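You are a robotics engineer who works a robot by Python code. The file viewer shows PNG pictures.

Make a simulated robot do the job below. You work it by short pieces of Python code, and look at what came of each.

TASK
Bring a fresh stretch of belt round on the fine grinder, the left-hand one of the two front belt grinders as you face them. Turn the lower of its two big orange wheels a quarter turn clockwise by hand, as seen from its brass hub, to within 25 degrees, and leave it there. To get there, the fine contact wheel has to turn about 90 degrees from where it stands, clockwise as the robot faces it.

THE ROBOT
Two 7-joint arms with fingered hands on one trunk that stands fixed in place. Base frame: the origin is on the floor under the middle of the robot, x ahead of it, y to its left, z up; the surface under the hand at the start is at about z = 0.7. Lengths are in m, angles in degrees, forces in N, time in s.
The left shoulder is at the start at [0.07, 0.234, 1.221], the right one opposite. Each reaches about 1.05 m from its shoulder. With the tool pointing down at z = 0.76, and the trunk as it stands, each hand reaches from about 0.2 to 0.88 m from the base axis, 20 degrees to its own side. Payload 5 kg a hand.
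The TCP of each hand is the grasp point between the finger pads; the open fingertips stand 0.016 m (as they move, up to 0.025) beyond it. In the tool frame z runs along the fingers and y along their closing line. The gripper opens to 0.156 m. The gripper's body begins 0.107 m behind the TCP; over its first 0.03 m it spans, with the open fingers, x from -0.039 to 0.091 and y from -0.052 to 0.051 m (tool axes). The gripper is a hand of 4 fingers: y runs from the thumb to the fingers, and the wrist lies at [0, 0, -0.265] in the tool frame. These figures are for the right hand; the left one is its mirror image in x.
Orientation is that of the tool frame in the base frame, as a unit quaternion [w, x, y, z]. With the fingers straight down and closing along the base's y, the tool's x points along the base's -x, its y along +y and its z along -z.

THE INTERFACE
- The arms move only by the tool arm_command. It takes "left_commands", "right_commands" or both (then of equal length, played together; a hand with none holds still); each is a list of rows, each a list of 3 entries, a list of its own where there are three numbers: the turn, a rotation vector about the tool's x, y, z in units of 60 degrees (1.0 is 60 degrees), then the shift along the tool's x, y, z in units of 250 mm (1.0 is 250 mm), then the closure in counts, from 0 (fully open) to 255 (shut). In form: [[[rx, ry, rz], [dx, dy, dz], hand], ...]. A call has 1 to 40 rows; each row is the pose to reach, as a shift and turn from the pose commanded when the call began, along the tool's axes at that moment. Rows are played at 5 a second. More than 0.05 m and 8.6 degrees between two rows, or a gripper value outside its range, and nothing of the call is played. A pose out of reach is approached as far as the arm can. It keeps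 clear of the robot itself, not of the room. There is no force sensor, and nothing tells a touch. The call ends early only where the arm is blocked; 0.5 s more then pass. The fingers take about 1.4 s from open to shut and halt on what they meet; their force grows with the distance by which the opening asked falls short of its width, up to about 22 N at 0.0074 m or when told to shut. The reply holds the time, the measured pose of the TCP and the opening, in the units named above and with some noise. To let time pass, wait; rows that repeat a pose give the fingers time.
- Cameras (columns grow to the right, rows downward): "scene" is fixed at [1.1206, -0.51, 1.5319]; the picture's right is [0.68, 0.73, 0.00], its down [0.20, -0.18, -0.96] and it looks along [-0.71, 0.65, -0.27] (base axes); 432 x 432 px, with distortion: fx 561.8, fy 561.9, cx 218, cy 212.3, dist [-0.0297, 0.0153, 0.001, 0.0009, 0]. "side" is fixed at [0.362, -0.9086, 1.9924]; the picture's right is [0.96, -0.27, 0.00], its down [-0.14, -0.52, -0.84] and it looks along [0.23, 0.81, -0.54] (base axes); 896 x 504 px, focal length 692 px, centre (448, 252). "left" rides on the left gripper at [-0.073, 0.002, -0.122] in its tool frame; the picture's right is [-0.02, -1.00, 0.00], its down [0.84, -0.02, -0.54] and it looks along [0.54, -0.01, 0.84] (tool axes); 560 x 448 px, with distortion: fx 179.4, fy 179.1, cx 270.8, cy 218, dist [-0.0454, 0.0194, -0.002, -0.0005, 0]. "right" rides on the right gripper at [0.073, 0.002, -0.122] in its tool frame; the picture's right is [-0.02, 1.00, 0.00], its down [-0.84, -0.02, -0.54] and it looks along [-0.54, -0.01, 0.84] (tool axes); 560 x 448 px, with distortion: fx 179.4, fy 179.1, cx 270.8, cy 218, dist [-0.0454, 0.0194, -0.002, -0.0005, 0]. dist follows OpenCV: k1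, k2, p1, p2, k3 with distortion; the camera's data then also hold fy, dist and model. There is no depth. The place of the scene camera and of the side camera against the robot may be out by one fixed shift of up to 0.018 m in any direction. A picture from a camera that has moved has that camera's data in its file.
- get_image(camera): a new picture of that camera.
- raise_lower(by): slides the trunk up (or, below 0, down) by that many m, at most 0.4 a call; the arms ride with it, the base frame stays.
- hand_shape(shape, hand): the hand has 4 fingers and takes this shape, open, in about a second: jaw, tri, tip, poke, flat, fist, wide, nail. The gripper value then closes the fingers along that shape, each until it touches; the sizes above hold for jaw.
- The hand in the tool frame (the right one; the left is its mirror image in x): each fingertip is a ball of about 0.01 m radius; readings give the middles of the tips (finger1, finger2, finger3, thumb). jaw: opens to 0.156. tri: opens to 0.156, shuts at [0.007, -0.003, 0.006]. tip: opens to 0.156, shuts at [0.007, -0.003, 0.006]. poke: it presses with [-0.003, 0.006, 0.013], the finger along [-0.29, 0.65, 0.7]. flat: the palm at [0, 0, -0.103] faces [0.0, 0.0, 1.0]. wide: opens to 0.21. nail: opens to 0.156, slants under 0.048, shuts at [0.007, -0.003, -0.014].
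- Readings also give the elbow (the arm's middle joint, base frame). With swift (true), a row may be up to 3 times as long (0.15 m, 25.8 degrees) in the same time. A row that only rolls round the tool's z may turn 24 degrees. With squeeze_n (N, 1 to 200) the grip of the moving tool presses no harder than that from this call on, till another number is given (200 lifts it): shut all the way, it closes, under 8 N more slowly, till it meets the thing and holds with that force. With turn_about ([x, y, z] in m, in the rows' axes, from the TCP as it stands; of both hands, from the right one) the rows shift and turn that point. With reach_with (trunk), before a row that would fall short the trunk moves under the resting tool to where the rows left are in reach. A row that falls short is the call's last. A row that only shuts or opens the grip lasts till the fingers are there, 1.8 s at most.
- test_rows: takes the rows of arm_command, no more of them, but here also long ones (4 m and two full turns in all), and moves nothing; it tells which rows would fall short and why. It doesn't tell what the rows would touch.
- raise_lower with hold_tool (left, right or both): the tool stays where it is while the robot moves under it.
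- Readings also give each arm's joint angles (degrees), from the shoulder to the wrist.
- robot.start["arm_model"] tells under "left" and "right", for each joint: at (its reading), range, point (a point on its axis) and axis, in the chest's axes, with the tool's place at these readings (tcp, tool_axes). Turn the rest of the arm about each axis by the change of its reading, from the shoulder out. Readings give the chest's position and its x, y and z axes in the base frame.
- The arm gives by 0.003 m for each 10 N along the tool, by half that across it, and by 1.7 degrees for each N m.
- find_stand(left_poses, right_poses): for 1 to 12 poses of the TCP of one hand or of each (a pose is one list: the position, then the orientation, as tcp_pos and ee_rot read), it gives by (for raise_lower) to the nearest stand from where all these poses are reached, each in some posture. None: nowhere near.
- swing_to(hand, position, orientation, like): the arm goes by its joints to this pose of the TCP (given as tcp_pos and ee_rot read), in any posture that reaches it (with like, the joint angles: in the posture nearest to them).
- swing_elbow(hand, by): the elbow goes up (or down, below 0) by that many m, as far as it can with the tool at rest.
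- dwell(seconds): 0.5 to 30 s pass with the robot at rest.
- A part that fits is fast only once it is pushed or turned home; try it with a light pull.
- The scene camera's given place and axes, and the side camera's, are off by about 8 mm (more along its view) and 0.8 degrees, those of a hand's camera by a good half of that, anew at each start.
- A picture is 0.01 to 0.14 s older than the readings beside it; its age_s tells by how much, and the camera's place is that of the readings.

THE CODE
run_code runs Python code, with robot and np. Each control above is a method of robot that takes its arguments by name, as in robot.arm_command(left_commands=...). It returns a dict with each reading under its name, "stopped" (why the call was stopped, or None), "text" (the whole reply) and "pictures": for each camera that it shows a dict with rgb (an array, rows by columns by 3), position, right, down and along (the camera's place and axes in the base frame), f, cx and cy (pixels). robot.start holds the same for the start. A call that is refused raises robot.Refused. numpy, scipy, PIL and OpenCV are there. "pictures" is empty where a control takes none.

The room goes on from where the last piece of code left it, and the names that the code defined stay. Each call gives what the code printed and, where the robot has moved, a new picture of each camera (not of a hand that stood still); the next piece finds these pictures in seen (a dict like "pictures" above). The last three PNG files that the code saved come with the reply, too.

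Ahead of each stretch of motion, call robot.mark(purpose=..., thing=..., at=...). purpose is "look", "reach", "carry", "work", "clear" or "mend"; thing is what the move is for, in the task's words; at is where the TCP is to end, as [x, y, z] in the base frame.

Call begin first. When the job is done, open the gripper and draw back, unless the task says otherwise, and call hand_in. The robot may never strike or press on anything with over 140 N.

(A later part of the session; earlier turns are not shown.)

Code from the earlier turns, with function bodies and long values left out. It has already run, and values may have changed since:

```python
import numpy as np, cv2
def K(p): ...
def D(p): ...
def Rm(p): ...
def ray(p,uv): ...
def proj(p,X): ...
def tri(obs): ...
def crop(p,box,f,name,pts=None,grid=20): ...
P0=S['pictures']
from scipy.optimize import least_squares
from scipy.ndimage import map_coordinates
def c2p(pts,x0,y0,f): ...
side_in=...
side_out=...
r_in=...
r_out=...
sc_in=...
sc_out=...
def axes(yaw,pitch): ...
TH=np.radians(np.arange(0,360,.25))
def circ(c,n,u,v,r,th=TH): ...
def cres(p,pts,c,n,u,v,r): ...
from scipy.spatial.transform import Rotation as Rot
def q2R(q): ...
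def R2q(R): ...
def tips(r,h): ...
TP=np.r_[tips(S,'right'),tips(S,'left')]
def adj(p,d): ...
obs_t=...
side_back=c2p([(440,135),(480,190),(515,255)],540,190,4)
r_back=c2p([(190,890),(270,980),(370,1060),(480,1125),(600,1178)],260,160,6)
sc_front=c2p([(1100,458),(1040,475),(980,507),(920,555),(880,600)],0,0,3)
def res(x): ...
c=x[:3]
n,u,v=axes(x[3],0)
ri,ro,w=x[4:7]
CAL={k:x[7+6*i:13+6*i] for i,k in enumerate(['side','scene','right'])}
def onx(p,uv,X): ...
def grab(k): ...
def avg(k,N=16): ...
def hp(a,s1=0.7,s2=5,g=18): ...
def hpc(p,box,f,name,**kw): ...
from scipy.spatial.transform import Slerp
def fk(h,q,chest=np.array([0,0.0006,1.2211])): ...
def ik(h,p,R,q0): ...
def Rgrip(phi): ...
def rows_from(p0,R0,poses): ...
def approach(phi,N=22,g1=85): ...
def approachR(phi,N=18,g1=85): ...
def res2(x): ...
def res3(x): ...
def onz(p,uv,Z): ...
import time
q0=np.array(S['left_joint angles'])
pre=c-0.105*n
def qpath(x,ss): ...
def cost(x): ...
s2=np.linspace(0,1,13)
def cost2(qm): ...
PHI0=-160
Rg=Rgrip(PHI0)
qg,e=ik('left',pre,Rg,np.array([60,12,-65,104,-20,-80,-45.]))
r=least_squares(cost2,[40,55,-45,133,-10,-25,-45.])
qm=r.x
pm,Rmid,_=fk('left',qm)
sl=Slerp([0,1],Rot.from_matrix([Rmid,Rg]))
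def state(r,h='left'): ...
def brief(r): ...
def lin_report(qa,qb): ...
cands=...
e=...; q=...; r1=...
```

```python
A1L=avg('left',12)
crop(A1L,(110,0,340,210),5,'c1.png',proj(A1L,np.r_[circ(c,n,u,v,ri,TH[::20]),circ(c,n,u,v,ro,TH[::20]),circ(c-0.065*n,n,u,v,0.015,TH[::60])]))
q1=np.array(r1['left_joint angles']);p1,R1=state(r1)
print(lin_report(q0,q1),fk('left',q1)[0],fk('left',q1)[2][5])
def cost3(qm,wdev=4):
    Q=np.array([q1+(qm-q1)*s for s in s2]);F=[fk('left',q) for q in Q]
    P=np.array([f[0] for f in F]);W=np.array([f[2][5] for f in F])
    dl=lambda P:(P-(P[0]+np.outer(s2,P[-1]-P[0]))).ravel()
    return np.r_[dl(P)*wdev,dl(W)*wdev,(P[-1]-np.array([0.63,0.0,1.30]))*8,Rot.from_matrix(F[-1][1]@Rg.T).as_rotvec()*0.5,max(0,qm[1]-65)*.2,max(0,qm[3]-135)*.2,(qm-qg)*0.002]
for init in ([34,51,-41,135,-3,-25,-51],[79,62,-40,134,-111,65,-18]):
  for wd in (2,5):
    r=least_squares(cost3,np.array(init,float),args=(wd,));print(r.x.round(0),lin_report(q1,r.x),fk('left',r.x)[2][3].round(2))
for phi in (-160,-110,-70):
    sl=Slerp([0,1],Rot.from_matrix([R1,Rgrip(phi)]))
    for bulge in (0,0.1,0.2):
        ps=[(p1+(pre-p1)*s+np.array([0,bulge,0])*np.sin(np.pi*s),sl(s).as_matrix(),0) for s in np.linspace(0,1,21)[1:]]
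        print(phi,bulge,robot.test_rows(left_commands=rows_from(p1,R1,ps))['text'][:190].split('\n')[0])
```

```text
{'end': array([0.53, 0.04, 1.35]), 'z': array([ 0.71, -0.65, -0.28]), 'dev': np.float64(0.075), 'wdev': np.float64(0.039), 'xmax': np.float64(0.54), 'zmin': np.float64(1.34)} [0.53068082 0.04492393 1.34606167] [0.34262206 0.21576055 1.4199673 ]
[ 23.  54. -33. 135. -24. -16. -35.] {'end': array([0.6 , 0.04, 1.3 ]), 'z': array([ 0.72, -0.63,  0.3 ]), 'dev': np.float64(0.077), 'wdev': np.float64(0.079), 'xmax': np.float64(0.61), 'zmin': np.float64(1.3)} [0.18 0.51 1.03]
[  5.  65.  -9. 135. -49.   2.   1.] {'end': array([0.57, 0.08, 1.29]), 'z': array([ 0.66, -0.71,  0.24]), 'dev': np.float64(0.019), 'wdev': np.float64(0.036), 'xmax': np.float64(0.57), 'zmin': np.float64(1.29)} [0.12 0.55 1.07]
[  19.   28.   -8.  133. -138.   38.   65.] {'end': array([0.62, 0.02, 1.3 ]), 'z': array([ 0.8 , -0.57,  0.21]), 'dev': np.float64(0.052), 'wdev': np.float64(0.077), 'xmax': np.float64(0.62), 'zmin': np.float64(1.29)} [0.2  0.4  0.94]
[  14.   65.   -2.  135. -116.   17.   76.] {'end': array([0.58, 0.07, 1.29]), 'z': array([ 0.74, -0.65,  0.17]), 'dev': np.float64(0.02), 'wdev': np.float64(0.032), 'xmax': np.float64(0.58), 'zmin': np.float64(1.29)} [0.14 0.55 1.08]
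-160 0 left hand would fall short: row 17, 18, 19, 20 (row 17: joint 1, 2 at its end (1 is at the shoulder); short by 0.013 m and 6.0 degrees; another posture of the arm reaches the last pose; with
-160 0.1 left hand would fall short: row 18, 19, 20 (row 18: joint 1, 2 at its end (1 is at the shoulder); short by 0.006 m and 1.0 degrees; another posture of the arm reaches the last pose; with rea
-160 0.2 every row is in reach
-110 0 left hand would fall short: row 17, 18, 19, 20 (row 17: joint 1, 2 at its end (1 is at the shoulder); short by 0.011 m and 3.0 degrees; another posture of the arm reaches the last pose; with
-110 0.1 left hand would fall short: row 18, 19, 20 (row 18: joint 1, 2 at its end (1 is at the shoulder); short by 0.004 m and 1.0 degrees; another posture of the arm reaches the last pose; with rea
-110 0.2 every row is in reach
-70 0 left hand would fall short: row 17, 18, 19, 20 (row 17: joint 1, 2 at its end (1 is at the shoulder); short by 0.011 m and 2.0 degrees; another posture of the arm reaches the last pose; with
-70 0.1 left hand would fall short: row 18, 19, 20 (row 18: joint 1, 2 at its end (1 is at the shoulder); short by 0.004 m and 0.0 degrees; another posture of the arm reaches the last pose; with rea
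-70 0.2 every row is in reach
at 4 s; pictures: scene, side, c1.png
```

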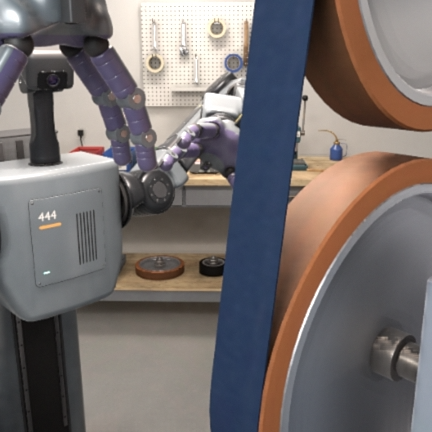

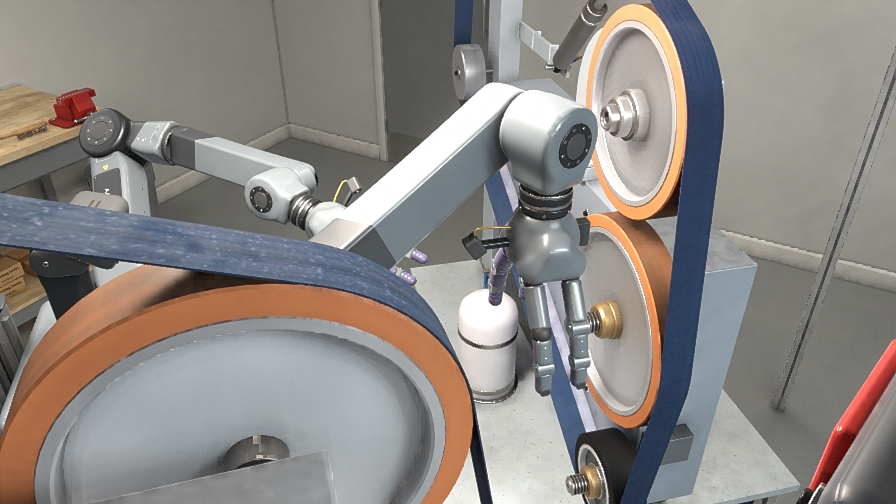

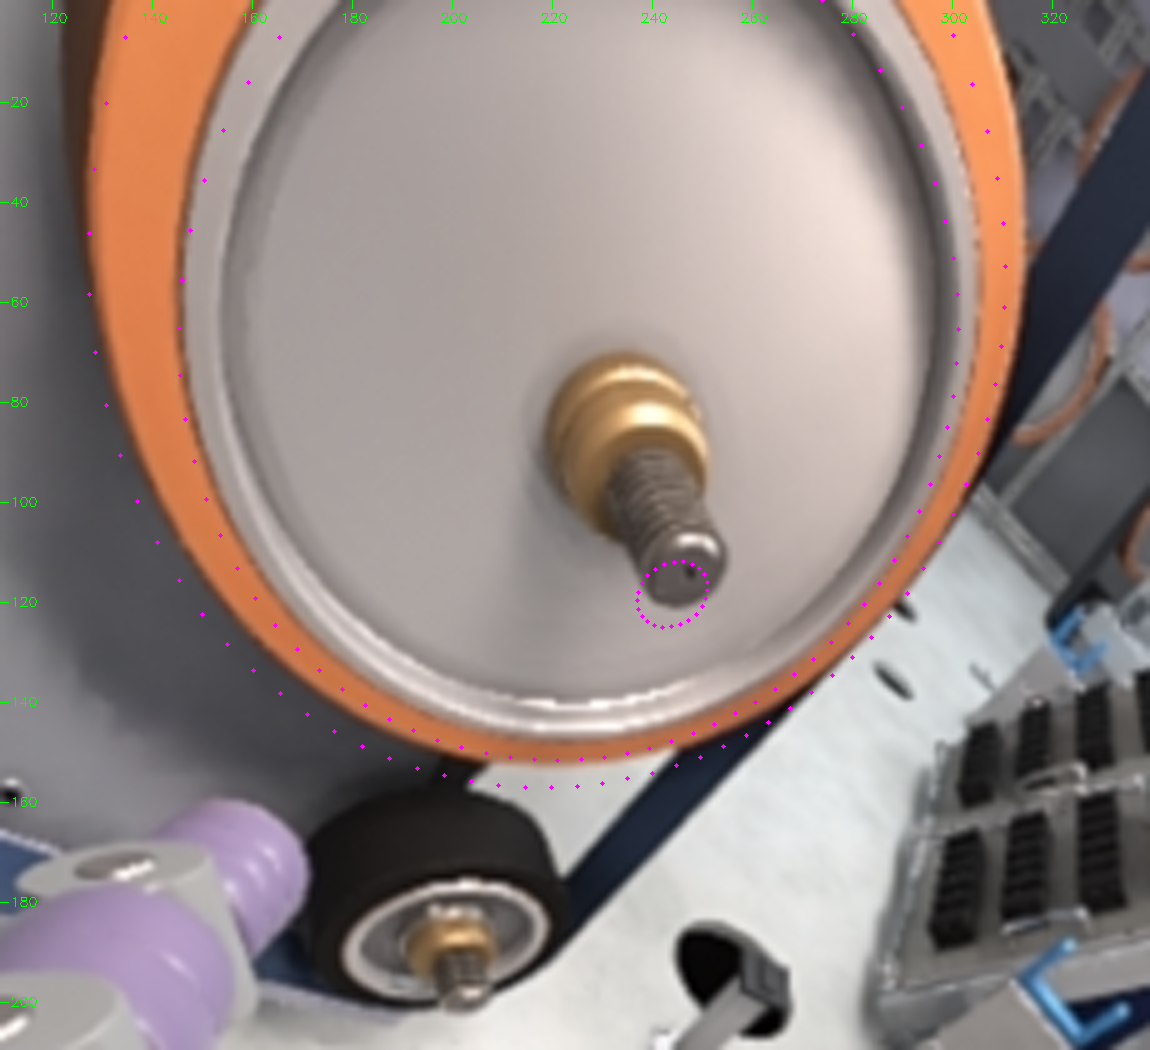

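```python
qm=np.array([24,50,-34,134,-22,-20,-38.]);print(lin_report(q1,qm))
pm,Rmid,_=fk('left',qm)
robot.mark(purpose='reach',thing="brass hub of the fine grinder's lower orange wheel",at=[float(a) for a in pre])
r1b=robot.swing_to(hand='left',position=[float(a) for a in pm],orientation=[float(a) for a in R2q(Rmid)],like=[float(a) for a in qm])
brief(r1b)
p1,R1=state(r1b)
if r1b['stopped'] is None and np.linalg.norm(p1-pm)<0.01:
    sl=Slerp([0,1],Rot.from_matrix([R1,Rg]));N=9;ps=[]
    ctrl=[p1,p1+np.array([0.02,-0.04,-0.01]),pre-0.06*n,pre]
    for i in range(1,N+1):
        t=i/N;s=0.6*t+0.4*(3*t*t-2*t**3)
        ps.append(((1-s)**3*ctrl[0]+3*(1-s)**2*s*ctrl[1]+3*(1-s)*s*s*ctrl[2]+s**3*ctrl[3],sl(s).as_matrix(),85*t))
    rows=rows_from(p1,R1,ps)
    full=rows+rows_from(p1,R1,[(c-0.012*n,Rg,85)]+[(c-0.012*n,Rgrip(PHI0+a),85) for a in (30,60,90,105)])
    t=robot.test_rows(left_commands=full);print(t['text'])
    if 'every row is in reach' in t['text']:
        r2=robot.arm_command(left_commands=rows);brief(r2);print('aim',pre,R2q(Rg))
```

```text
{'end': array([0.62, 0.04, 1.3 ]), 'z': array([ 0.76, -0.58,  0.3 ]), 'dev': np.float64(0.089), 'wdev': np.float64(0.087), 'xmax': np.float64(0.62), 'zmin': np.float64(1.3)}
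Traceback (most recent call last):
  File "code17", line 5, in <module>
    r1b=robot.swing_to(hand='left',position=[float(a) for a in pm],orientation=[float(a) for a in R2q(Rmid)],like=[float(a) for a in qm])
Refused: it found no way there; nothing moved
at 4 s; pictures: scene, side
```

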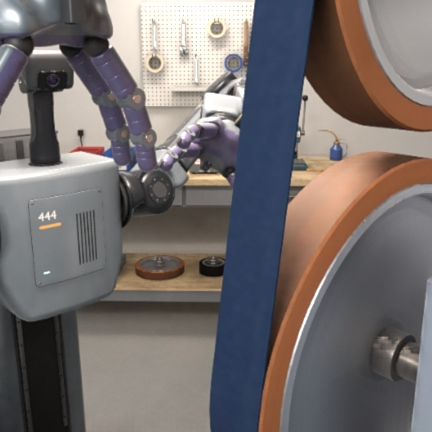

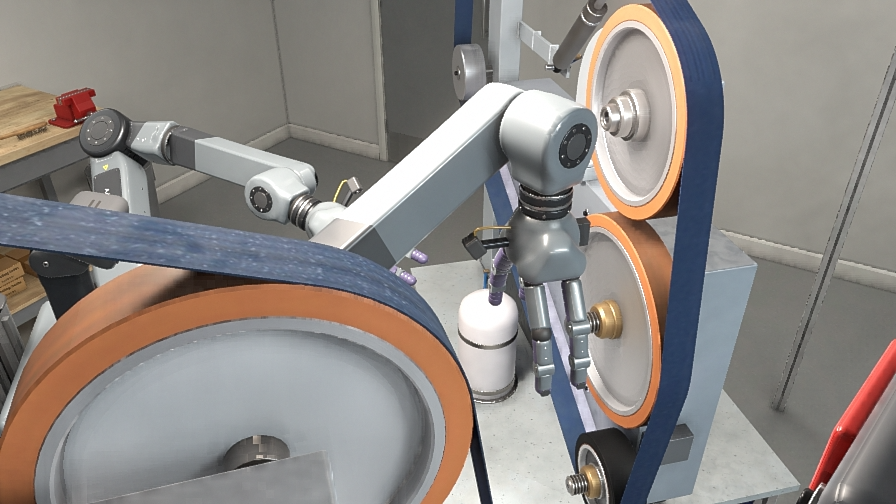

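```python
p1,R1=state(r1)
def mkpath(phi,b,k,dx,dz,N=20,g=85):
    Rgg=Rgrip(phi);sl=Slerp([0,1],Rot.from_matrix([R1,Rgg]));ps=[]
    ctrl=[p1,p1+np.array([0.05+dx,b,-0.03+dz]),pre+np.array([-0.07,0.04+0.5*b,0.3*dz]),pre]
    for i in range(1,N+1):
        s=i/N
        ps.append(((1-s)**3*ctrl[0]+3*(1-s)**2*s*ctrl[1]+3*(1-s)*s*s*ctrl[2]+s**3*ctrl[3],sl(s**k).as_matrix(),g*s))
    return ps
def tail(phi): return [(c-0.012*n,Rgrip(phi),85)]+[(c-0.012*n,Rgrip(phi+a),85) for a in (30,60,90,105)]
out=[];t0=time.time()
for phi in (-160,-90):
  for k in (1,2):
    for dx,dz in ((0,0),(0.06,0),(0.03,-0.08)):
      for b in (0.0,0.06,0.12,0.18,0.24):
        ps=mkpath(phi,b,k,dx,dz);P=np.array([p1]+[a[0] for a in ps]);L=np.linalg.norm(np.diff(P,axis=0),axis=1).sum()
        tx=robot.test_rows(left_commands=rows_from(p1,R1,ps+tail(phi)))['text'].split('\n')[0]
        ok='every row' in tx
        if ok or b==0.24: print(phi,k,dx,dz,b,round(L,3),P[:,1].max().round(3),tx[:110])
        if ok: break
      if time.time()-t0>100: break
print(np.linalg.norm(pre-p1),time.time()-t0)
```

```text
-160 1 0 0 0.24 0.434 0.151 left hand would fall short: row 18, 19, 20, 21, 22, 23, 24, 25 (row 18: joint 1, 2 at its end (1 is at the sho
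-160 1 0.06 0 0.24 0.433 0.151 left hand would fall short: row 18, 19, 20, 21, 22, 23, 24, 25 (row 18: joint 1, 2 at its end (1 is at the sho
-160 1 0.03 -0.08 0.24 0.445 0.151 every row is in reach
-160 2 0 0 0.24 0.434 0.151 left hand would fall short: row 19, 20, 21, 22, 23, 24, 25 (row 19: joint 1, 2 at its end (1 is at the shoulde
-160 2 0.06 0 0.24 0.433 0.151 left hand would fall short: row 19, 20, 21, 22, 23, 24, 25 (row 19: joint 1, 2 at its end (1 is at the shoulde
-160 2 0.03 -0.08 0.24 0.445 0.151 left hand would fall short: row 19, 20, 21, 22, 23, 24, 25 (row 19: joint 1, 2 at its end (1 is at the shoulde
-90 1 0 0 0.24 0.434 0.151 left hand would fall short: row 19, 20, 21, 22, 23, 24, 25 (row 19: joint 1, 2 at its end (1 is at the shoulde
-90 1 0.06 0 0.24 0.433 0.151 left hand would fall short: row 19, 20, 21, 22, 23, 24, 25 (row 19: joint 1, 2 at its end (1 is at the shoulde
-90 1 0.03 -0.08 0.24 0.445 0.151 left hand would fall short: row 19, 20, 21, 22, 23, 24, 25 (row 19: joint 1, 2 at its end (1 is at the shoulde
-90 2 0 0 0.24 0.434 0.151 left hand would fall short: row 19, 20, 21, 22, 23, 24, 25 (row 19: joint 1, 2 at its end (1 is at the shoulde
-90 2 0.06 0 0.24 0.433 0.151 left hand would fall short: row 19, 20, 21, 22, 23, 24, 25 (row 19: joint 1, 2 at its end (1 is at the shoulde
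-90 2 0.03 -0.08 0.24 0.445 0.151 left hand would fall short: row 19, 20, 21, 22, 23, 24, 25 (row 19: joint 1, 2 at its end (1 is at the shoulde
0.26343261833649145 21.035687685012817
at 4 s; pictures: scene, side
```

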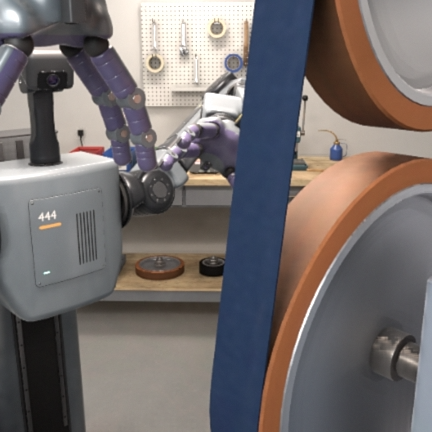

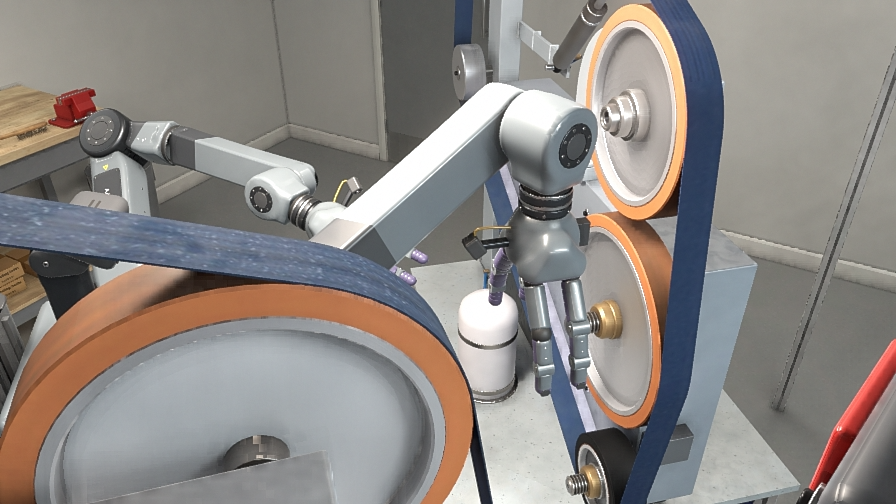

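```python
from scipy.interpolate import CubicSpline
from scipy.spatial.transform import RotationSpline
def Rdir(yaw,pitch,roll):
    return Rot.from_euler('ZY',[yaw,-pitch],degrees=True).as_matrix()@np.c_[[0,0,-1],[0,1,0],[1,0,0]]@Rot.from_euler('z',roll,degrees=True).as_matrix()
zz=R1[:,2];yaw1=np.degrees(np.arctan2(zz[1],zz[0]));pit1=np.degrees(np.arcsin(zz[2]));roll1=np.degrees(Rot.from_matrix(Rdir(yaw1,pit1,0).T@R1).as_rotvec()[2]);print(yaw1,pit1,roll1)
yawg=np.degrees(np.arctan2(n[1],n[0]))
def mk2(a,phi=-160,N=20,g=85):
    pv=np.array(a[:3]);sv=0.4
    cs=CubicSpline([0,sv,1],[p1,pv,pre],bc_type=('natural',(1,0.22*n+np.array([0,-0.12,0]))))
    ca=CubicSpline([0,sv,1],[[yaw1,pit1,roll1],[a[3],a[4],roll1+(phi-roll1)*sv],[yawg,0,phi]],bc_type='natural')
    return [(cs(s),Rdir(*ca(s)),g*s) for s in np.linspace(0,1,N+1)[1:]]
def plen(ps):
    P=np.array([p1]+[a[0] for a in ps]);Rs=[R1]+[a[1] for a in ps]
    return np.linalg.norm(np.diff(P,axis=0),axis=1).sum(),np.degrees(sum(Rot.from_matrix(Rs[i].T@Rs[i+1]).magnitude() for i in range(len(ps))))
rng=np.random.default_rng(1);good=[];t0=time.time();cnt=0
while time.time()-t0<70:
    a=[rng.uniform(0.55,0.66),rng.uniform(0.04,0.14),rng.uniform(1.22,1.33),rng.uniform(-55,-25),rng.uniform(-5,22)]
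    ps=mk2(a);cnt+=1
    tx=robot.test_rows(left_commands=rows_from(p1,R1,ps+tail(-160)))['text'].split('\n')[0]
    if 'every row' in tx: good.append((plen(ps),a))
good.sort(key=lambda g:g[0][0]+g[0][1]*0.002);print(cnt,len(good))
for g in good[:25]: print(np.round(g[0],3),np.round(g[1],3),'wrist',(np.array(g[1][:3])-0.265*Rdir(g[1][3],g[1][4],0)[:,2]).round(2))
```

```text
-42.37313630223683 -16.248937962948098 -37.213551858118
192 32
[  0.316 139.715] [  0.591   0.073   1.299 -45.396  13.728] wrist [0.41 0.26 1.24]
[  0.33  136.179] [  0.574   0.072   1.28  -42.966   4.478] wrist [0.38 0.25 1.26]
[  0.331 135.377] [  0.564   0.086   1.329 -37.147  10.568] wrist [0.36 0.24 1.28]
[  0.335 137.263] [  0.567   0.088   1.318 -42.318  10.917] wrist [0.37 0.26 1.27]
[  0.32  145.678] [  0.584   0.08    1.324 -48.964  21.682] wrist [0.42 0.27 1.23]
[  0.337 141.474] [  0.577   0.062   1.256 -51.238   7.722] wrist [0.41 0.27 1.22]
[  0.355 135.295] [  0.58    0.095   1.281 -40.03    6.461] wrist [0.38 0.26 1.25]
[  0.339 144.277] [  0.606   0.091   1.303 -50.562  17.13 ] wrist [0.45 0.29 1.22]
[  0.344 142.508] [  0.607   0.088   1.28  -48.605  16.022] wrist [0.44 0.28 1.21]
[  0.356 140.569] [  0.61    0.1     1.29  -42.028  18.947] wrist [0.42 0.27 1.2 ]
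[  0.393 134.945] [  0.575   0.123   1.288 -39.645   4.977] wrist [0.37 0.29 1.26]
[  0.391 136.232] [  0.562   0.085   1.232 -38.698  11.864] wrist [0.36 0.25 1.18]
[  0.39  138.849] [  0.613   0.119   1.275 -48.222  -2.453] wrist [0.44 0.32 1.29]
[  0.393 139.131] [  0.632   0.125   1.315 -43.881  14.16 ] wrist [0.45 0.3  1.25]
[  0.384 144.023] [  0.619   0.122   1.323 -50.134  17.194] wrist [0.46 0.32 1.24]
[  0.397 138.737] [  0.612   0.131   1.315 -27.35   20.247] wrist [0.39 0.24 1.22]
[  0.391 142.303] [  0.615   0.09    1.224 -51.927   9.146] wrist [0.45 0.3  1.18]
[  0.413 134.35 ] [  0.593   0.137   1.289 -34.191   9.081] wrist [0.38 0.28 1.25]
[  0.41  136.101] [  0.629   0.136   1.304 -33.718  14.527] wrist [0.42 0.28 1.24]
[  0.396 143.25 ] [  0.579   0.129   1.32  -54.288  -4.738] wrist [0.43 0.34 1.34]
[  0.414 138.669] [  0.564   0.138   1.31  -30.173  20.221] wrist [0.35 0.26 1.22]
[  0.425 134.114] [  0.558   0.136   1.279 -31.783   9.289] wrist [0.34 0.27 1.24]
[  0.42  136.541] [  0.585   0.138   1.277 -27.339  16.099] wrist [0.36 0.26 1.2 ]
[  0.416 139.324] [  0.615   0.122   1.241 -27.598  21.242] wrist [0.4  0.24 1.15]
[  0.418 139.069] [  0.628   0.127   1.25  -35.051  20.006] wrist [0.42 0.27 1.16]
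at 4 s; pictures: scene, side
```

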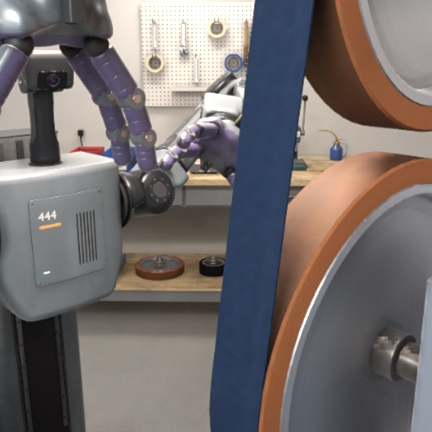

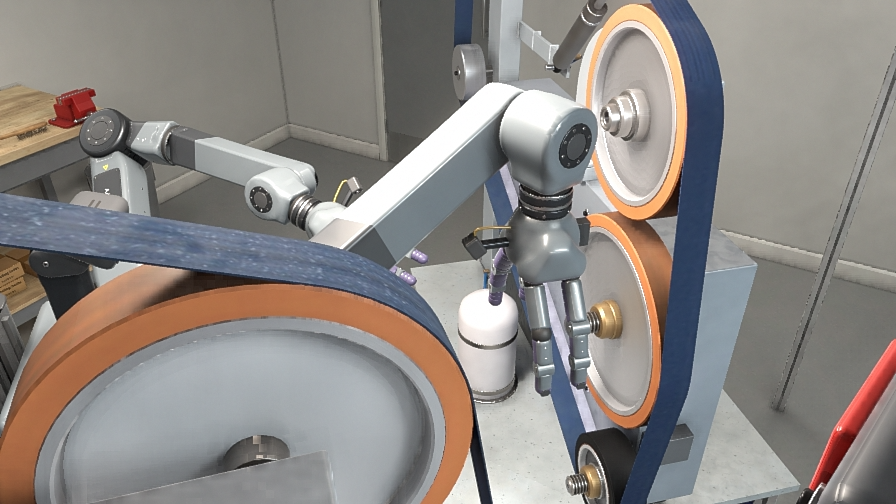

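```python
choice=None
for a in ([0.585,0.08,1.30,-44,13],[0.591,0.073,1.299,-45.4,13.7],[0.574,0.08,1.29,-43,8]):
    oks=0
    for j in range(6):
        b=np.array(a)+(rng.normal(0,1,5)*[0.003,0.003,0.003,0.7,0.7] if j else 0)
        oks+='every row' in robot.test_rows(left_commands=rows_from(p1,R1,mk2(b,N=24)+tail(-160)))['text']
    print(a,oks)
    if oks==6: choice=a;break
if choice is not None:
    ps=mk2(choice,N=24);Rs=[R1]+[x[1] for x in ps]
    print('max step',max(np.degrees(Rot.from_matrix(Rs[i].T@Rs[i+1]).magnitude()) for i in range(24)),np.array([x[0] for x in ps]).max(0))
    robot.mark(purpose='reach',thing="brass hub of the fine grinder's lower orange wheel",at=[float(x) for x in pre])
    r2=robot.arm_command(left_commands=rows_from(p1,R1,ps));brief(r2);print('aim',pre,R2q(Rg))
```

```text
[0.585, 0.08, 1.3, -44, 13] 1
[0.591, 0.073, 1.299, -45.4, 13.7] 5
[0.574, 0.08, 1.29, -43, 8] 3
at 4 s; pictures: scene, side
```

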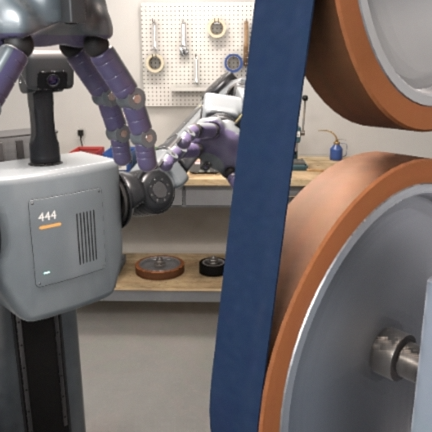

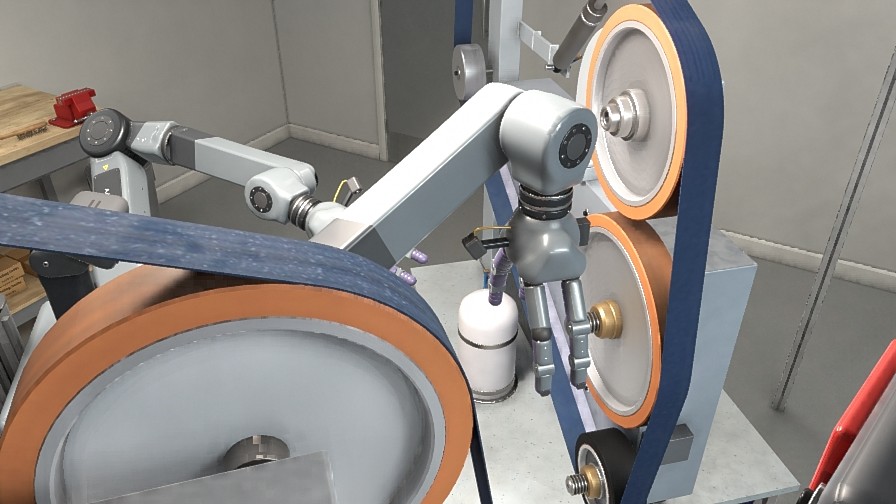

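```python
def T(a,N=24,phi=-160): return robot.test_rows(left_commands=rows_from(p1,R1,mk2(a,phi=phi,N=N)+tail(phi)))['text'].split('\n')[0]
import re
def code(tx):
    if 'every row' in tx: return 'OK'
    m=re.search(r'\(row (\d+): (.*?)[(;]',tx);return m.group(1)+':'+m.group(2).replace('joint ','j').replace(' at its end ','') if m else tx[:60]
for x in (0.57,0.60):
  for pit in (8,15,22):
    for y in (0.06,0.08,0.10,0.12):
        print(x,pit,y,[code(T([x,y,z,yw,pit])) for z in (1.27,1.31) for yw in (-48,-40)])
```

```text
0.57 8 0.06 ['OK', '22:j1, 2', 'OK', '22:j1, 2']
0.57 8 0.08 ['8:j3, 4', 'OK', '8:j3', 'OK']
0.57 8 0.1 ['8:j3, 4', 'OK', '9:j3, 4', 'OK']
0.57 8 0.12 ['9:j3, 4', 'OK', '10:j3, 4', 'OK']
0.57 15 0.06 ['OK', 'OK', 'OK', '21:j1, 2']
0.57 15 0.08 ['6:j3', 'OK', "6:the arm can't take that pose from this posture", 'OK']
0.57 15 0.1 ['6:j3, 4', 'OK', '7:j3, 4', 'OK']
0.57 15 0.12 ['7:j3, 4', '7:j3', '8:j3, 4', '8:j3']
0.57 22 0.06 ['OK', 'OK', 'OK', '21:j1, 2']
0.57 22 0.08 ["5:the arm can't take that pose from this posture", 'OK', "5:the arm can't take that pose from this posture", 'OK']
0.57 22 0.1 ['5:j3, 4', 'OK', '6:j3, 4', 'OK']
0.57 22 0.12 ['5:j3, 4', '6:j3', '6:j3, 4', '7:j3']
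0.6 8 0.06 ["6:the arm can't take that pose from this posture", '22:j1, 2', '7:j1', '22:j1, 2']
0.6 8 0.08 ['OK', '22:j1, 2', "7:the arm can't take that pose from this posture", '22:j1, 2']
0.6 8 0.1 ['7:j3, 4', 'OK', '8:j3', 'OK']
0.6 8 0.12 ['9:j3, 4', '8:j3', '9:j3, 4', '9:j3']
0.6 15 0.06 ["5:the arm can't take that pose from this posture", '21:j1, 2', '6:j1', '21:j1, 2']
0.6 15 0.08 ['OK', '21:j1, 2', 'OK', '21:j1, 2']
0.6 15 0.1 ["5:the arm can't take that pose from this posture", 'OK', '6:j3', 'OK']
0.6 15 0.12 ['6:j3, 4', '6:j3', '7:j3, 4', '7:j3']
0.6 22 0.06 ["5:the arm can't take that pose from this posture", '21:j1, 2', "5:the arm can't take that pose from this posture", '21:j1, 2']
0.6 22 0.08 ['OK', '21:j1, 2', 'OK', '21:j1, 2']
0.6 22 0.1 ['OK', 'OK', 'OK', 'OK']
0.6 22 0.12 ['5:j3', "5:the arm can't take that pose from this posture", '5:j3, 4', '6:j3']
at 4 s; pictures: scene, side
```

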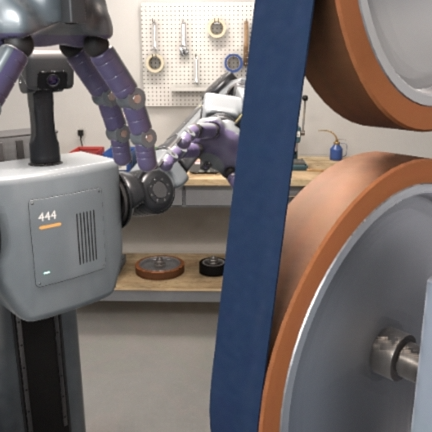

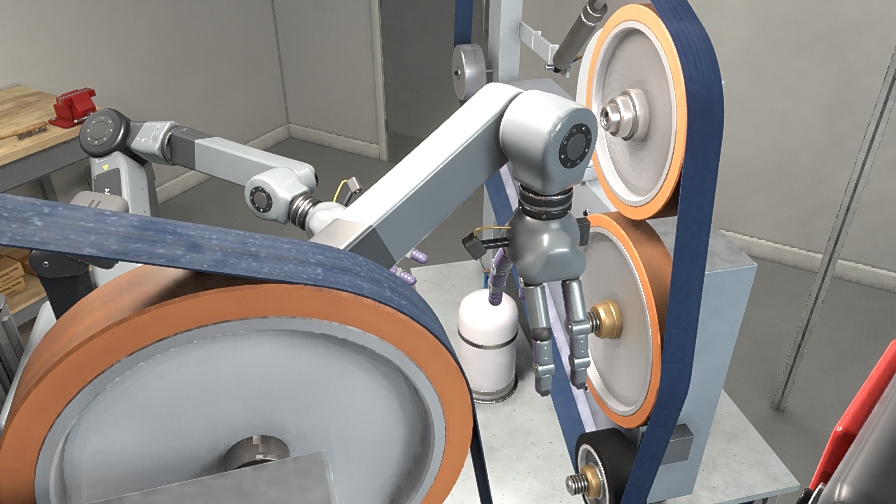

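```python
ys=np.arange(0.03,0.105,0.006);rs=[code(T([0.57,y,1.29,-45,13])) for y in ys];print(list(zip(ys.round(3),rs)))
okY=[y for y,r_ in zip(ys,rs) if r_=='OK'];choice=[0.57,float(np.median(okY)),1.29,-45,13]
oks=[code(T(np.array(choice)+(rng.normal(0,1,5)*[0.002,0.002,0.003,0.5,0.5] if j else 0))) for j in range(8)];print(choice,oks)
if all(o=='OK' for o in oks):
    ps=mk2(choice,N=24);Rs=[R1]+[x[1] for x in ps]
    print('max step',max(np.degrees(Rot.from_matrix(Rs[i].T@Rs[i+1]).magnitude()) for i in range(24)),np.array([x[0] for x in ps]).max(0),plen(ps))
    robot.mark(purpose='reach',thing="brass hub of the fine grinder's lower orange wheel",at=[float(x) for x in pre])
    r2=robot.arm_command(left_commands=rows_from(p1,R1,ps));brief(r2);print('aim',pre,R2q(Rg))
```

```text
[(np.float64(0.03), '22:j1, 2'), (np.float64(0.036), '22:j1, 2'), (np.float64(0.042), '22:j1, 2'), (np.float64(0.048), '22:j1, 2'), (np.float64(0.054), '22:j1, 2'), (np.float64(0.06), 'OK'), (np.float64(0.066), "7:the arm can't take that pose from this posture"), (np.float64(0.072), '7:j3'), (np.float64(0.078), '7:j3'), (np.float64(0.084), '7:j3'), (np.float64(0.09), '7:j3'), (np.float64(0.096), '7:j3'), (np.float64(0.102), '7:j3, 4')]
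[0.57, 0.05999999999999999, 1.29, -45, 13] ['OK', 'OK', 'OK', 'OK', 'OK', 'OK', 'OK', 'OK']
max step 6.781077173249417 [0.74474388 0.06684631 1.33915867] (np.float64(0.3103450033426445), np.float64(139.24242034787395))
{'stopped': None, 'time_s': 9.3, 'left_tcp_pos': [0.746, -0.0887, 1.2673], 'left_ee_rot': [-0.117, 0.695, -0.129, 0.697], 'left_finger_gap': 0.1041, 'left_joint angles': [56.6, 9.2, -61.8, 102.8, -24.9, -78.4, -46.1], 'left_elbow': [0.3721, 0.2612, 1.0382], 'left_fingertips': [[-0.0227, 0.0613, 0.0073], [0.0219, 0.0613, 0.0074], [0.0221, -0.0607, 0.0073], [-0.0224, -0.0618, 0.0068]], 'chest position': [0.0013, 0.0001, 1.2207]}
aim [ 0.74474388 -0.08902428  1.26838705] [np.float64(-0.11537171415514758), np.float64(0.6950183923082773), np.float64(-0.1301899932914105), np.float64(0.6976312547276697)]
at 9 s; pictures: scene, left, side
```

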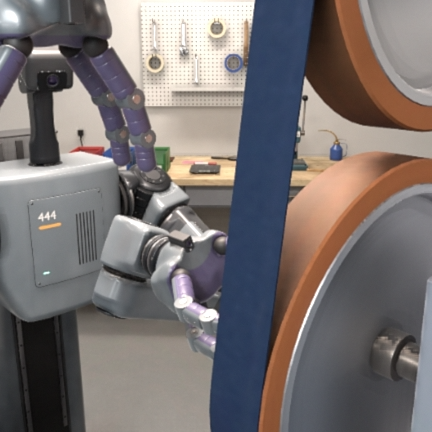

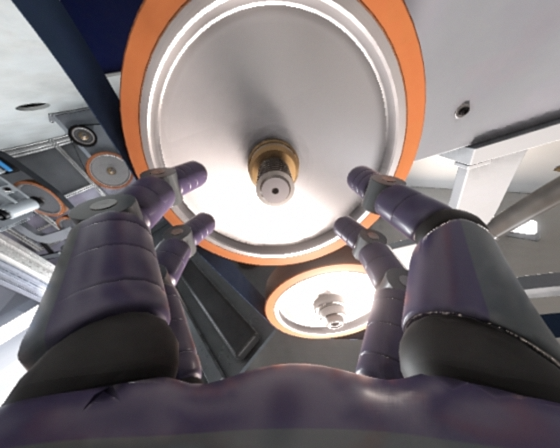

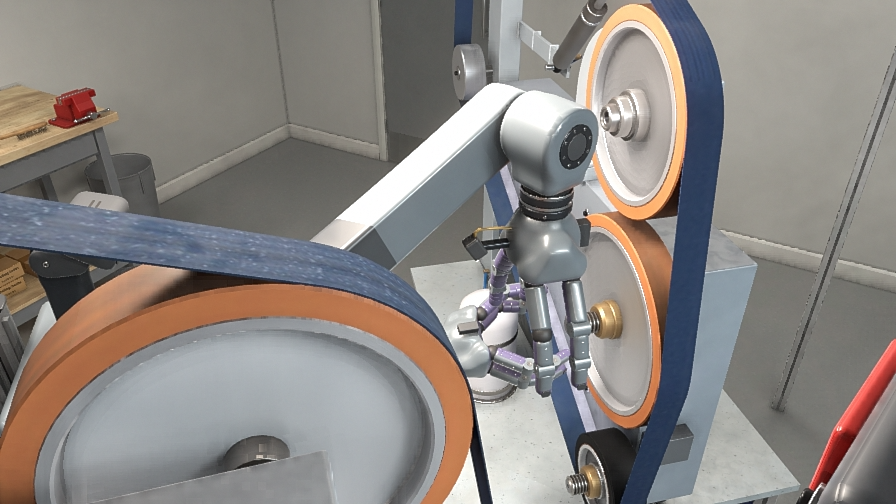

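```python
A2={k:avg(k,12) for k in ['left','right','side','scene']}
TL=tips(r2,'left');print(TL.round(4));print(proj(A2['left'],TL))
pts=np.r_[circ(c,n,u,v,ri,TH[::20]),circ(c,n,u,v,ro,TH[::20]),circ(c-0.065*n,n,u,v,0.015,TH[::60]),TL]
crop(A2['left'],(110,0,440,280),4,'c1.png',proj(A2['left'],pts))
crop(A2['left'],(160,125,390,255),7,'c2.png',proj(A2['left'],TL),grid=10)
crop(A2['right'],(220,60,450,300),5,'c3.png',proj(adj(A2['right'],CAL['right']),TL))
```

```text
[[ 0.7524 -0.1386  1.225 ]
 [ 0.7523 -0.1539  1.2669]
 [ 0.7542 -0.0394  1.3089]
 [ 0.7539 -0.0231  1.2674]]
[[191.37263227 179.36852343]
 [202.14880346 226.65654308]
 [337.09850476 229.29073925]
 [351.46429124 183.39231939]]
at 9 s; pictures: c1.png, c2.png, c3.png
```

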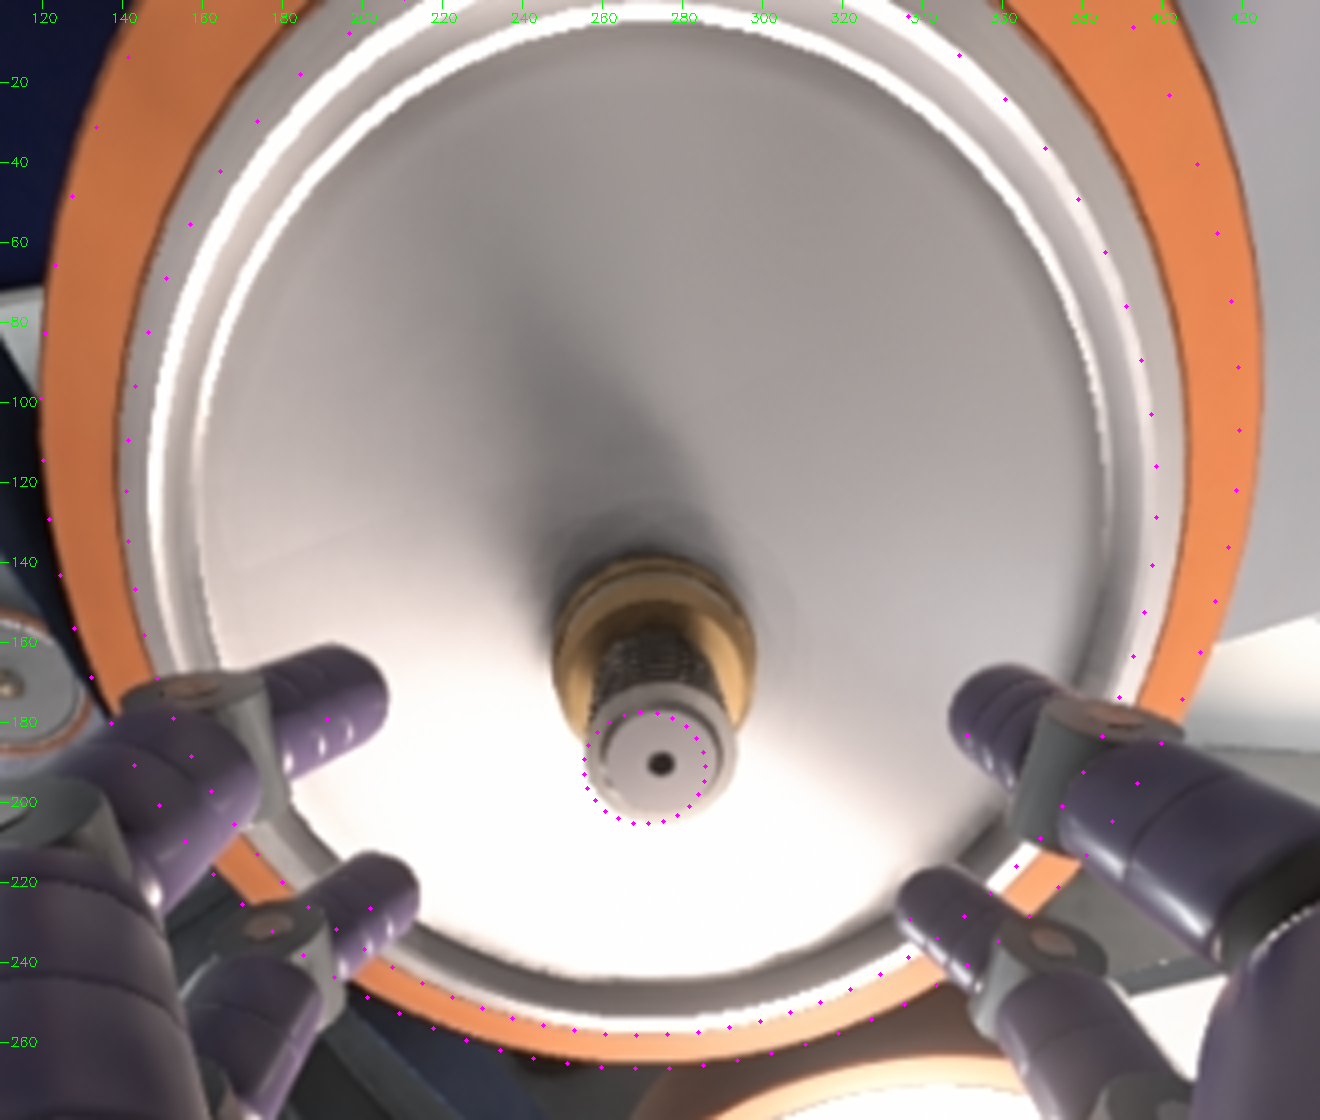

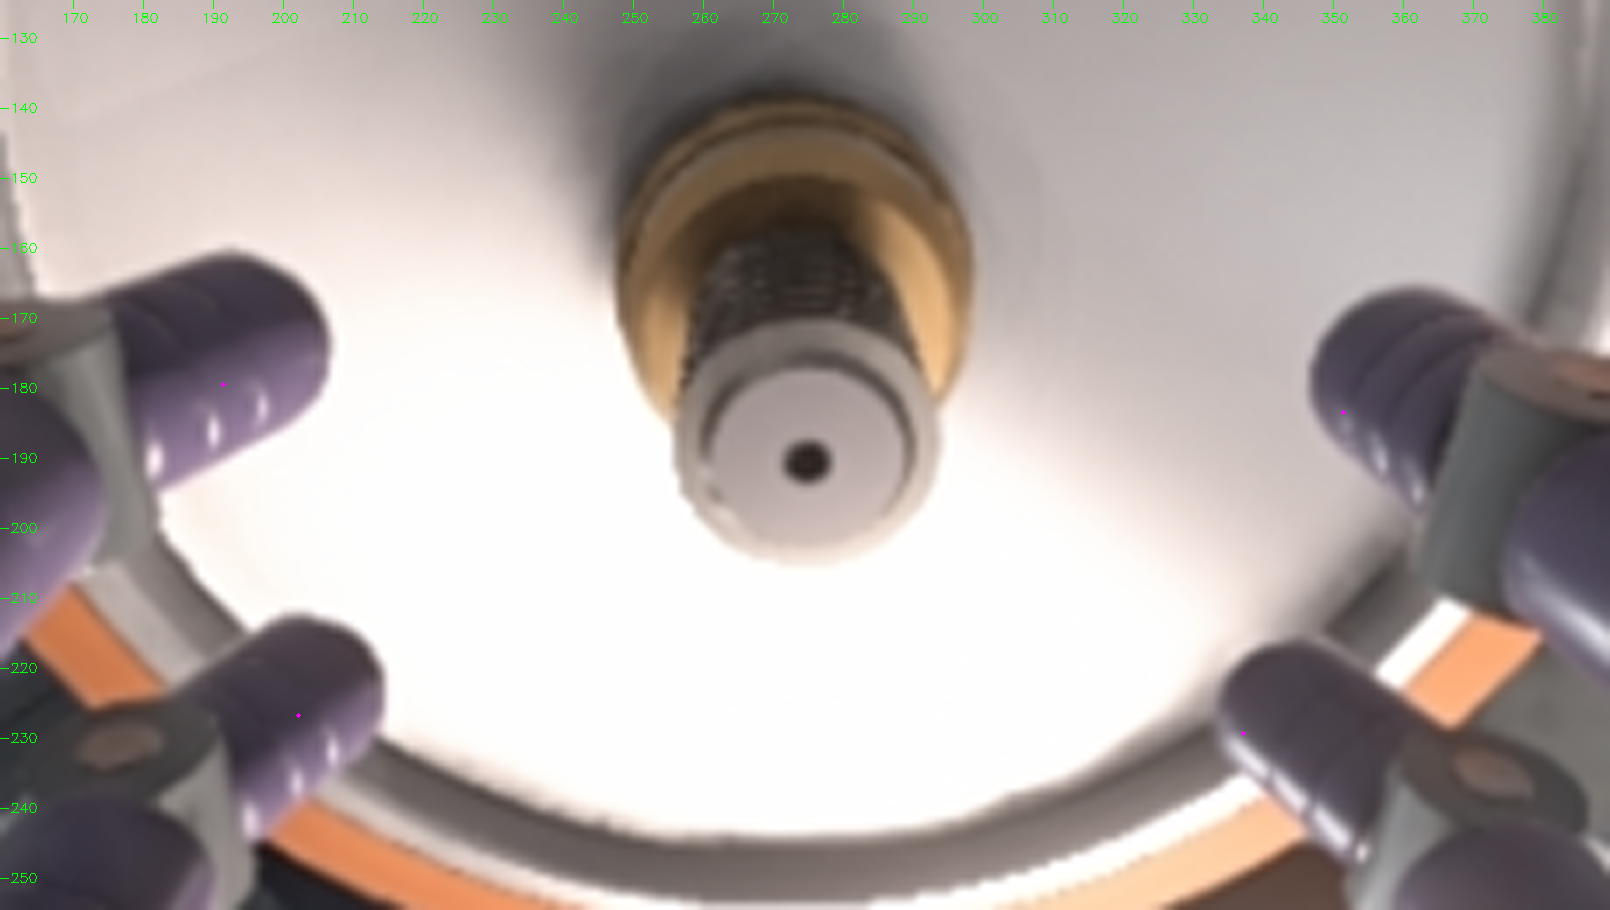

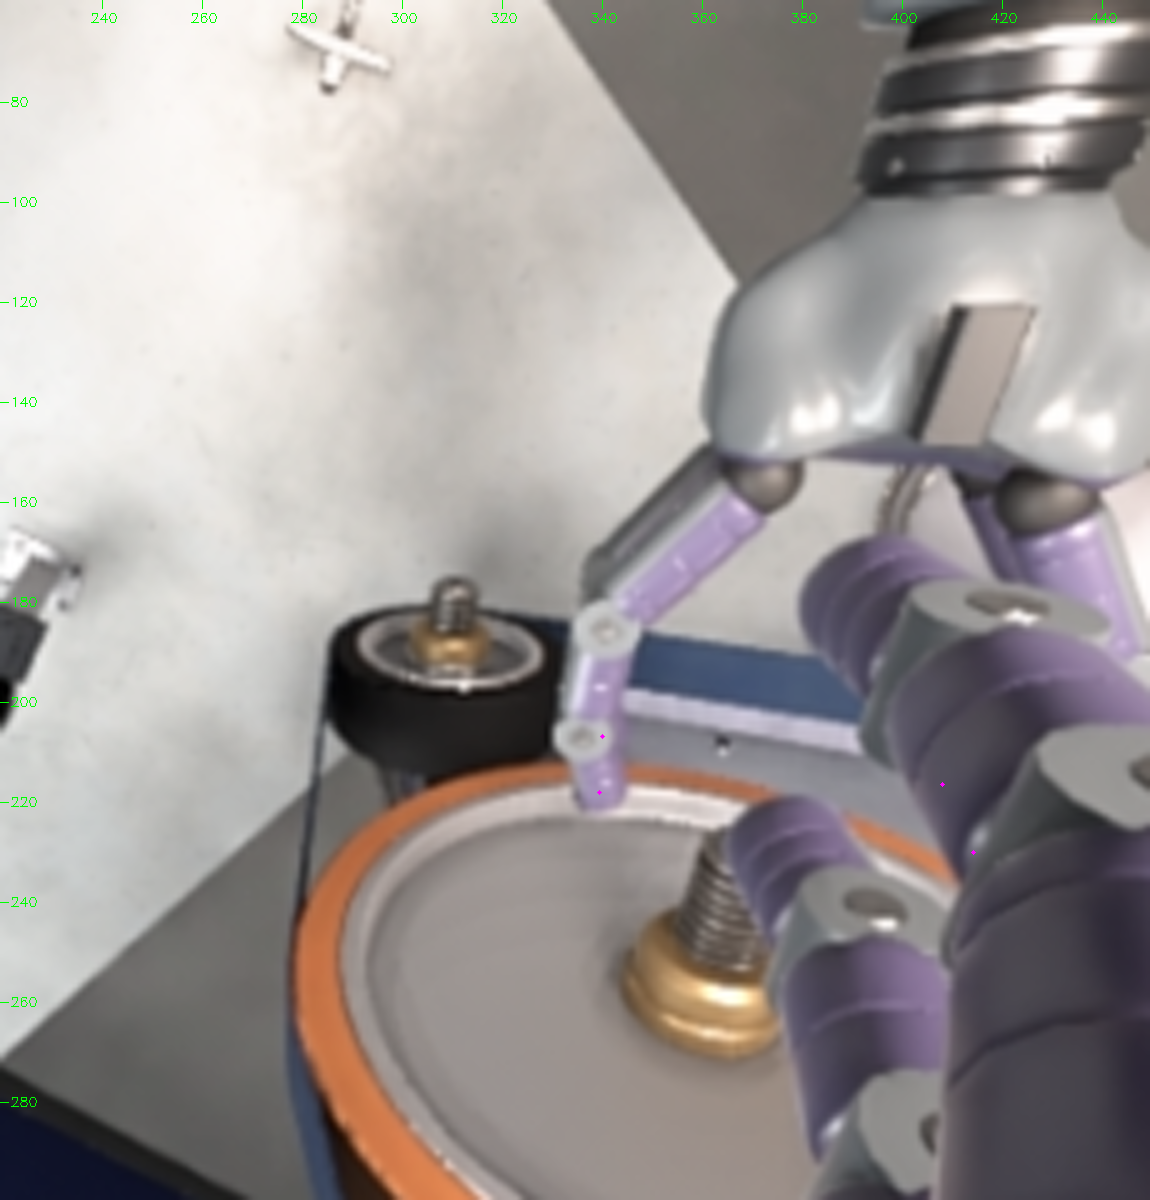

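```python
l2_in=c2p([(255,25),(200,110),(152,230),(125,350),(115,460),(122,570),(145,660),(400,975),(500,1012),(640,1034),(780,1020),(890,975),(1140,690),(1175,570),(1189,460),(1180,330),(1148,210),(1100,110),(1040,25)],110,0,4)
l2_out=c2p([(115,20),(78,130),(50,260),(40,400),(50,530),(80,650),(390,1000),(500,1043),(640,1064),(780,1052),(900,1005),(1200,690),(1245,540),(1262,400),(1255,270),(1230,150),(1180,20)],110,0,4)
l1_in=c2p([(248,10),(205,120),(180,260),(185,400),(225,530),(300,635),(400,705),(540,742),(680,728),(800,665),(895,560),(955,430),(980,290),(970,160),(915,15)],110,0,5)
l1_out=c2p([(105,40),(87,200),(105,380),(160,530),(260,660),(400,742),(550,766),(700,742),(830,665),(940,535),(1005,380),(1025,220),(1008,70)],110,0,5)
def refine(p,pts,cc,r,mode):
    # snap hand-picked points to the orange edge along the normal
    a=p['avg'];o=(a[...,0]-a[...,2])/(a.sum(2)+30);out=[]
    q=proj(p,circ(cc,n,u,v,r))
    for pt in pts:
        i=np.argmin(((q-pt)**2).sum(1));t=q[(i+1)%len(q)]-q[i-1];t/=np.linalg.norm(t);nn=np.array([-t[1],t[0]])
        s=np.arange(-2.5,2.51,0.1);P=np.array(pt)+np.outer(s,nn)
        g=np.abs(np.gradient(map_coordinates(cv2.GaussianBlur(o,(0,0),0.7),[P[:,1],P[:,0]],order=3,mode='nearest')))
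        out.append(tuple(P[np.argmax(g)]))
    return out
L2i=refine(A2['left'],l2_in,c,ri,0);L2o=refine(A2['left'],l2_out,c,ro,1);L1i=refine(A1L,l1_in,c,ri,0);L1o=refine(A1L,l1_out,c,ro,1)
def res(x):
    c=x[:3];n,u,v=axes(x[3],x[32]);ri,ro,w=x[4:7]
    cams={k:adj(P0[k],x[7+6*i:13+6*i]) for i,k in enumerate(['side','scene','right'])}
    l1=adj(A1L,x[25:31]);l2=adj(A2['left'],x[25:31]);l1['position']=l1['position']+x[33:36]
    out=[cres(cams['side'],side_in,c,n,u,v,ri),cres(cams['side'],side_out,c,n,u,v,ro),cres(cams['right'],r_in,c,n,u,v,ri),cres(cams['right'],r_out,c,n,u,v,ro),
      0.7*np.array(cres(cams['scene'],sc_in,c+w*n,n,u,v,ri)),0.7*np.array(cres(cams['scene'],sc_out,c+w*n,n,u,v,ro)),
      cres(cams['side'],side_back,c+w*n,n,u,v,ro),cres(cams['right'],r_back,c+w*n,n,u,v,ro),0.7*np.array(cres(cams['scene'],sc_front,c,n,u,v,ro))]
    for k,l in obs_t.items():
        for i,uv in l: out.append((proj(cams[k],TP[i])[0]-uv)*(0.5 if k=='right' else 0.7))
    out.append(proj(cams['right'],TL[1])[0]-(339.3,216.8))
    out+= [x[7:10]/0.012*.7,x[10:13]/0.014*.7,x[13:16]/0.012*.7,x[16:19]/0.014*.7,x[19:22]/0.004*.7,x[22:25]/0.008*.7,x[25:28]/0.004*.7,x[28:31]/0.008*.7,x[33:36]/0.0015*.7,[x[32]/0.004*.7]]
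    out+=[cres(l1,L1i,c,n,u,v,ri),cres(l1,L1o,c,n,u,v,ro),cres(l2,L2i,c,n,u,v,ri),cres(l2,L2o,c,n,u,v,ro)]
    out+=[2*(proj(l1,c-x[31]*n)[0]-(247.5,113.7)),2*(proj(l2,c-x[31]*n)[0]-(274.8,190.6))]
    out.append(0.8*(proj(l2,TL)-[(192.5,174.3),(202.5,224),(345.3,228),(361,179.7)]).ravel())
    return np.concatenate(out)
x0=np.r_[c,-0.02,ri,ro,w,CAL['side'],CAL['scene'],CAL['right'],np.zeros(6),0.065,0,0,0,0]
r=least_squares(res,x0,x_scale=0.01,jac='3-point',loss='soft_l1');x=r.x
print(x.round(4),np.degrees(x[[3,32]]),np.std(r.fun));print(r.fun[-80:].round(1))
c=x[:3];n,u,v=axes(x[3],x[32]);ri,ro,w=x[4:7];shaft=x[31]
CAL={k:x[7+6*i:13+6*i] for i,k in enumerate(['side','scene','right','left'])}
p2,R2=state(r2);print('wheel centre in tool',R2.T@(c-p2),'axis in tool',R2.T@n)
pts=np.r_[circ(c,n,u,v,ri,TH[::20]),circ(c,n,u,v,ro,TH[::20]),circ(c-shaft*n,n,u,v,0.014,TH[::60]),circ(c+0.015*n,n,u,v,0.033,TH[::40]),circ(c-0.015*n,n,u,v,0.029,TH[::40]),TL]
crop(A2['left'],(110,0,440,280),4,'c1.png',proj(adj(A2['left'],CAL['left']),pts))
crop(A2['side'],(570,285,640,355),12,'c2.png',proj(adj(A2['side'],CAL['side']),pts),grid=10)
crop(A1L,(200,55,280,135),11,'c3.png',proj(adj(A1L,CAL['left']),pts),grid=10)
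```

```text
[ 0.8509 -0.0922  1.2691 -0.0273  0.1579  0.1784  0.0493 -0.004   0.0001  0.0053  0.0071  0.0049  0.0035 -0.0094  0.0043 -0.0017  0.0024 -0.0097
 -0.0023 -0.0034 -0.0029  0.0089  0.0002 -0.0013 -0.0169 -0.0047  0.0014  0.0075  0.0039 -0.0046  0.0035  0.0683  0.0014 -0.0007  0.0015 -0.0026] [-1.56377545  0.08012029] 0.7786266355154069
[-0.3  0.7 -1.2  0.2  1.2  1.   1.   0.3  0.3 -0.1  0.   0.1  0.2  0.2  0.3  0.4  0.3  0.4  0.7 -1.7 -1.9 -0.3 -0.2 -0.4 -0.5  1.2 -0.9  0.2  0.3
 -1.  -0.2 -1.1 -5.1 -3.6 -0.   0.   0.1  0.4  0.3  0.3  0.2  0.4  0.2 -0.  -0.3 -0.3 -0.4 -0.8 -0.7 -1.7 -3.2  0.8  0.8  0.7  0.1 -0.4 -0.3 -0.5
 -0.5 -0.3 -0.9 -1.1  1.2  1.   0.9  1.1  1.3  1.3 -0.6  1.  -0.1 -0.4 -0.2 -0.2  0.6  0.4 -0.5 -0.2  0.4 -0.4]
wheel centre in tool [0.00228973 0.00091565 0.10494159] axis in tool [0.00492701 0.00893406 0.99994795]
at 9 s; pictures: c1.png, c2.png, c3.png
```

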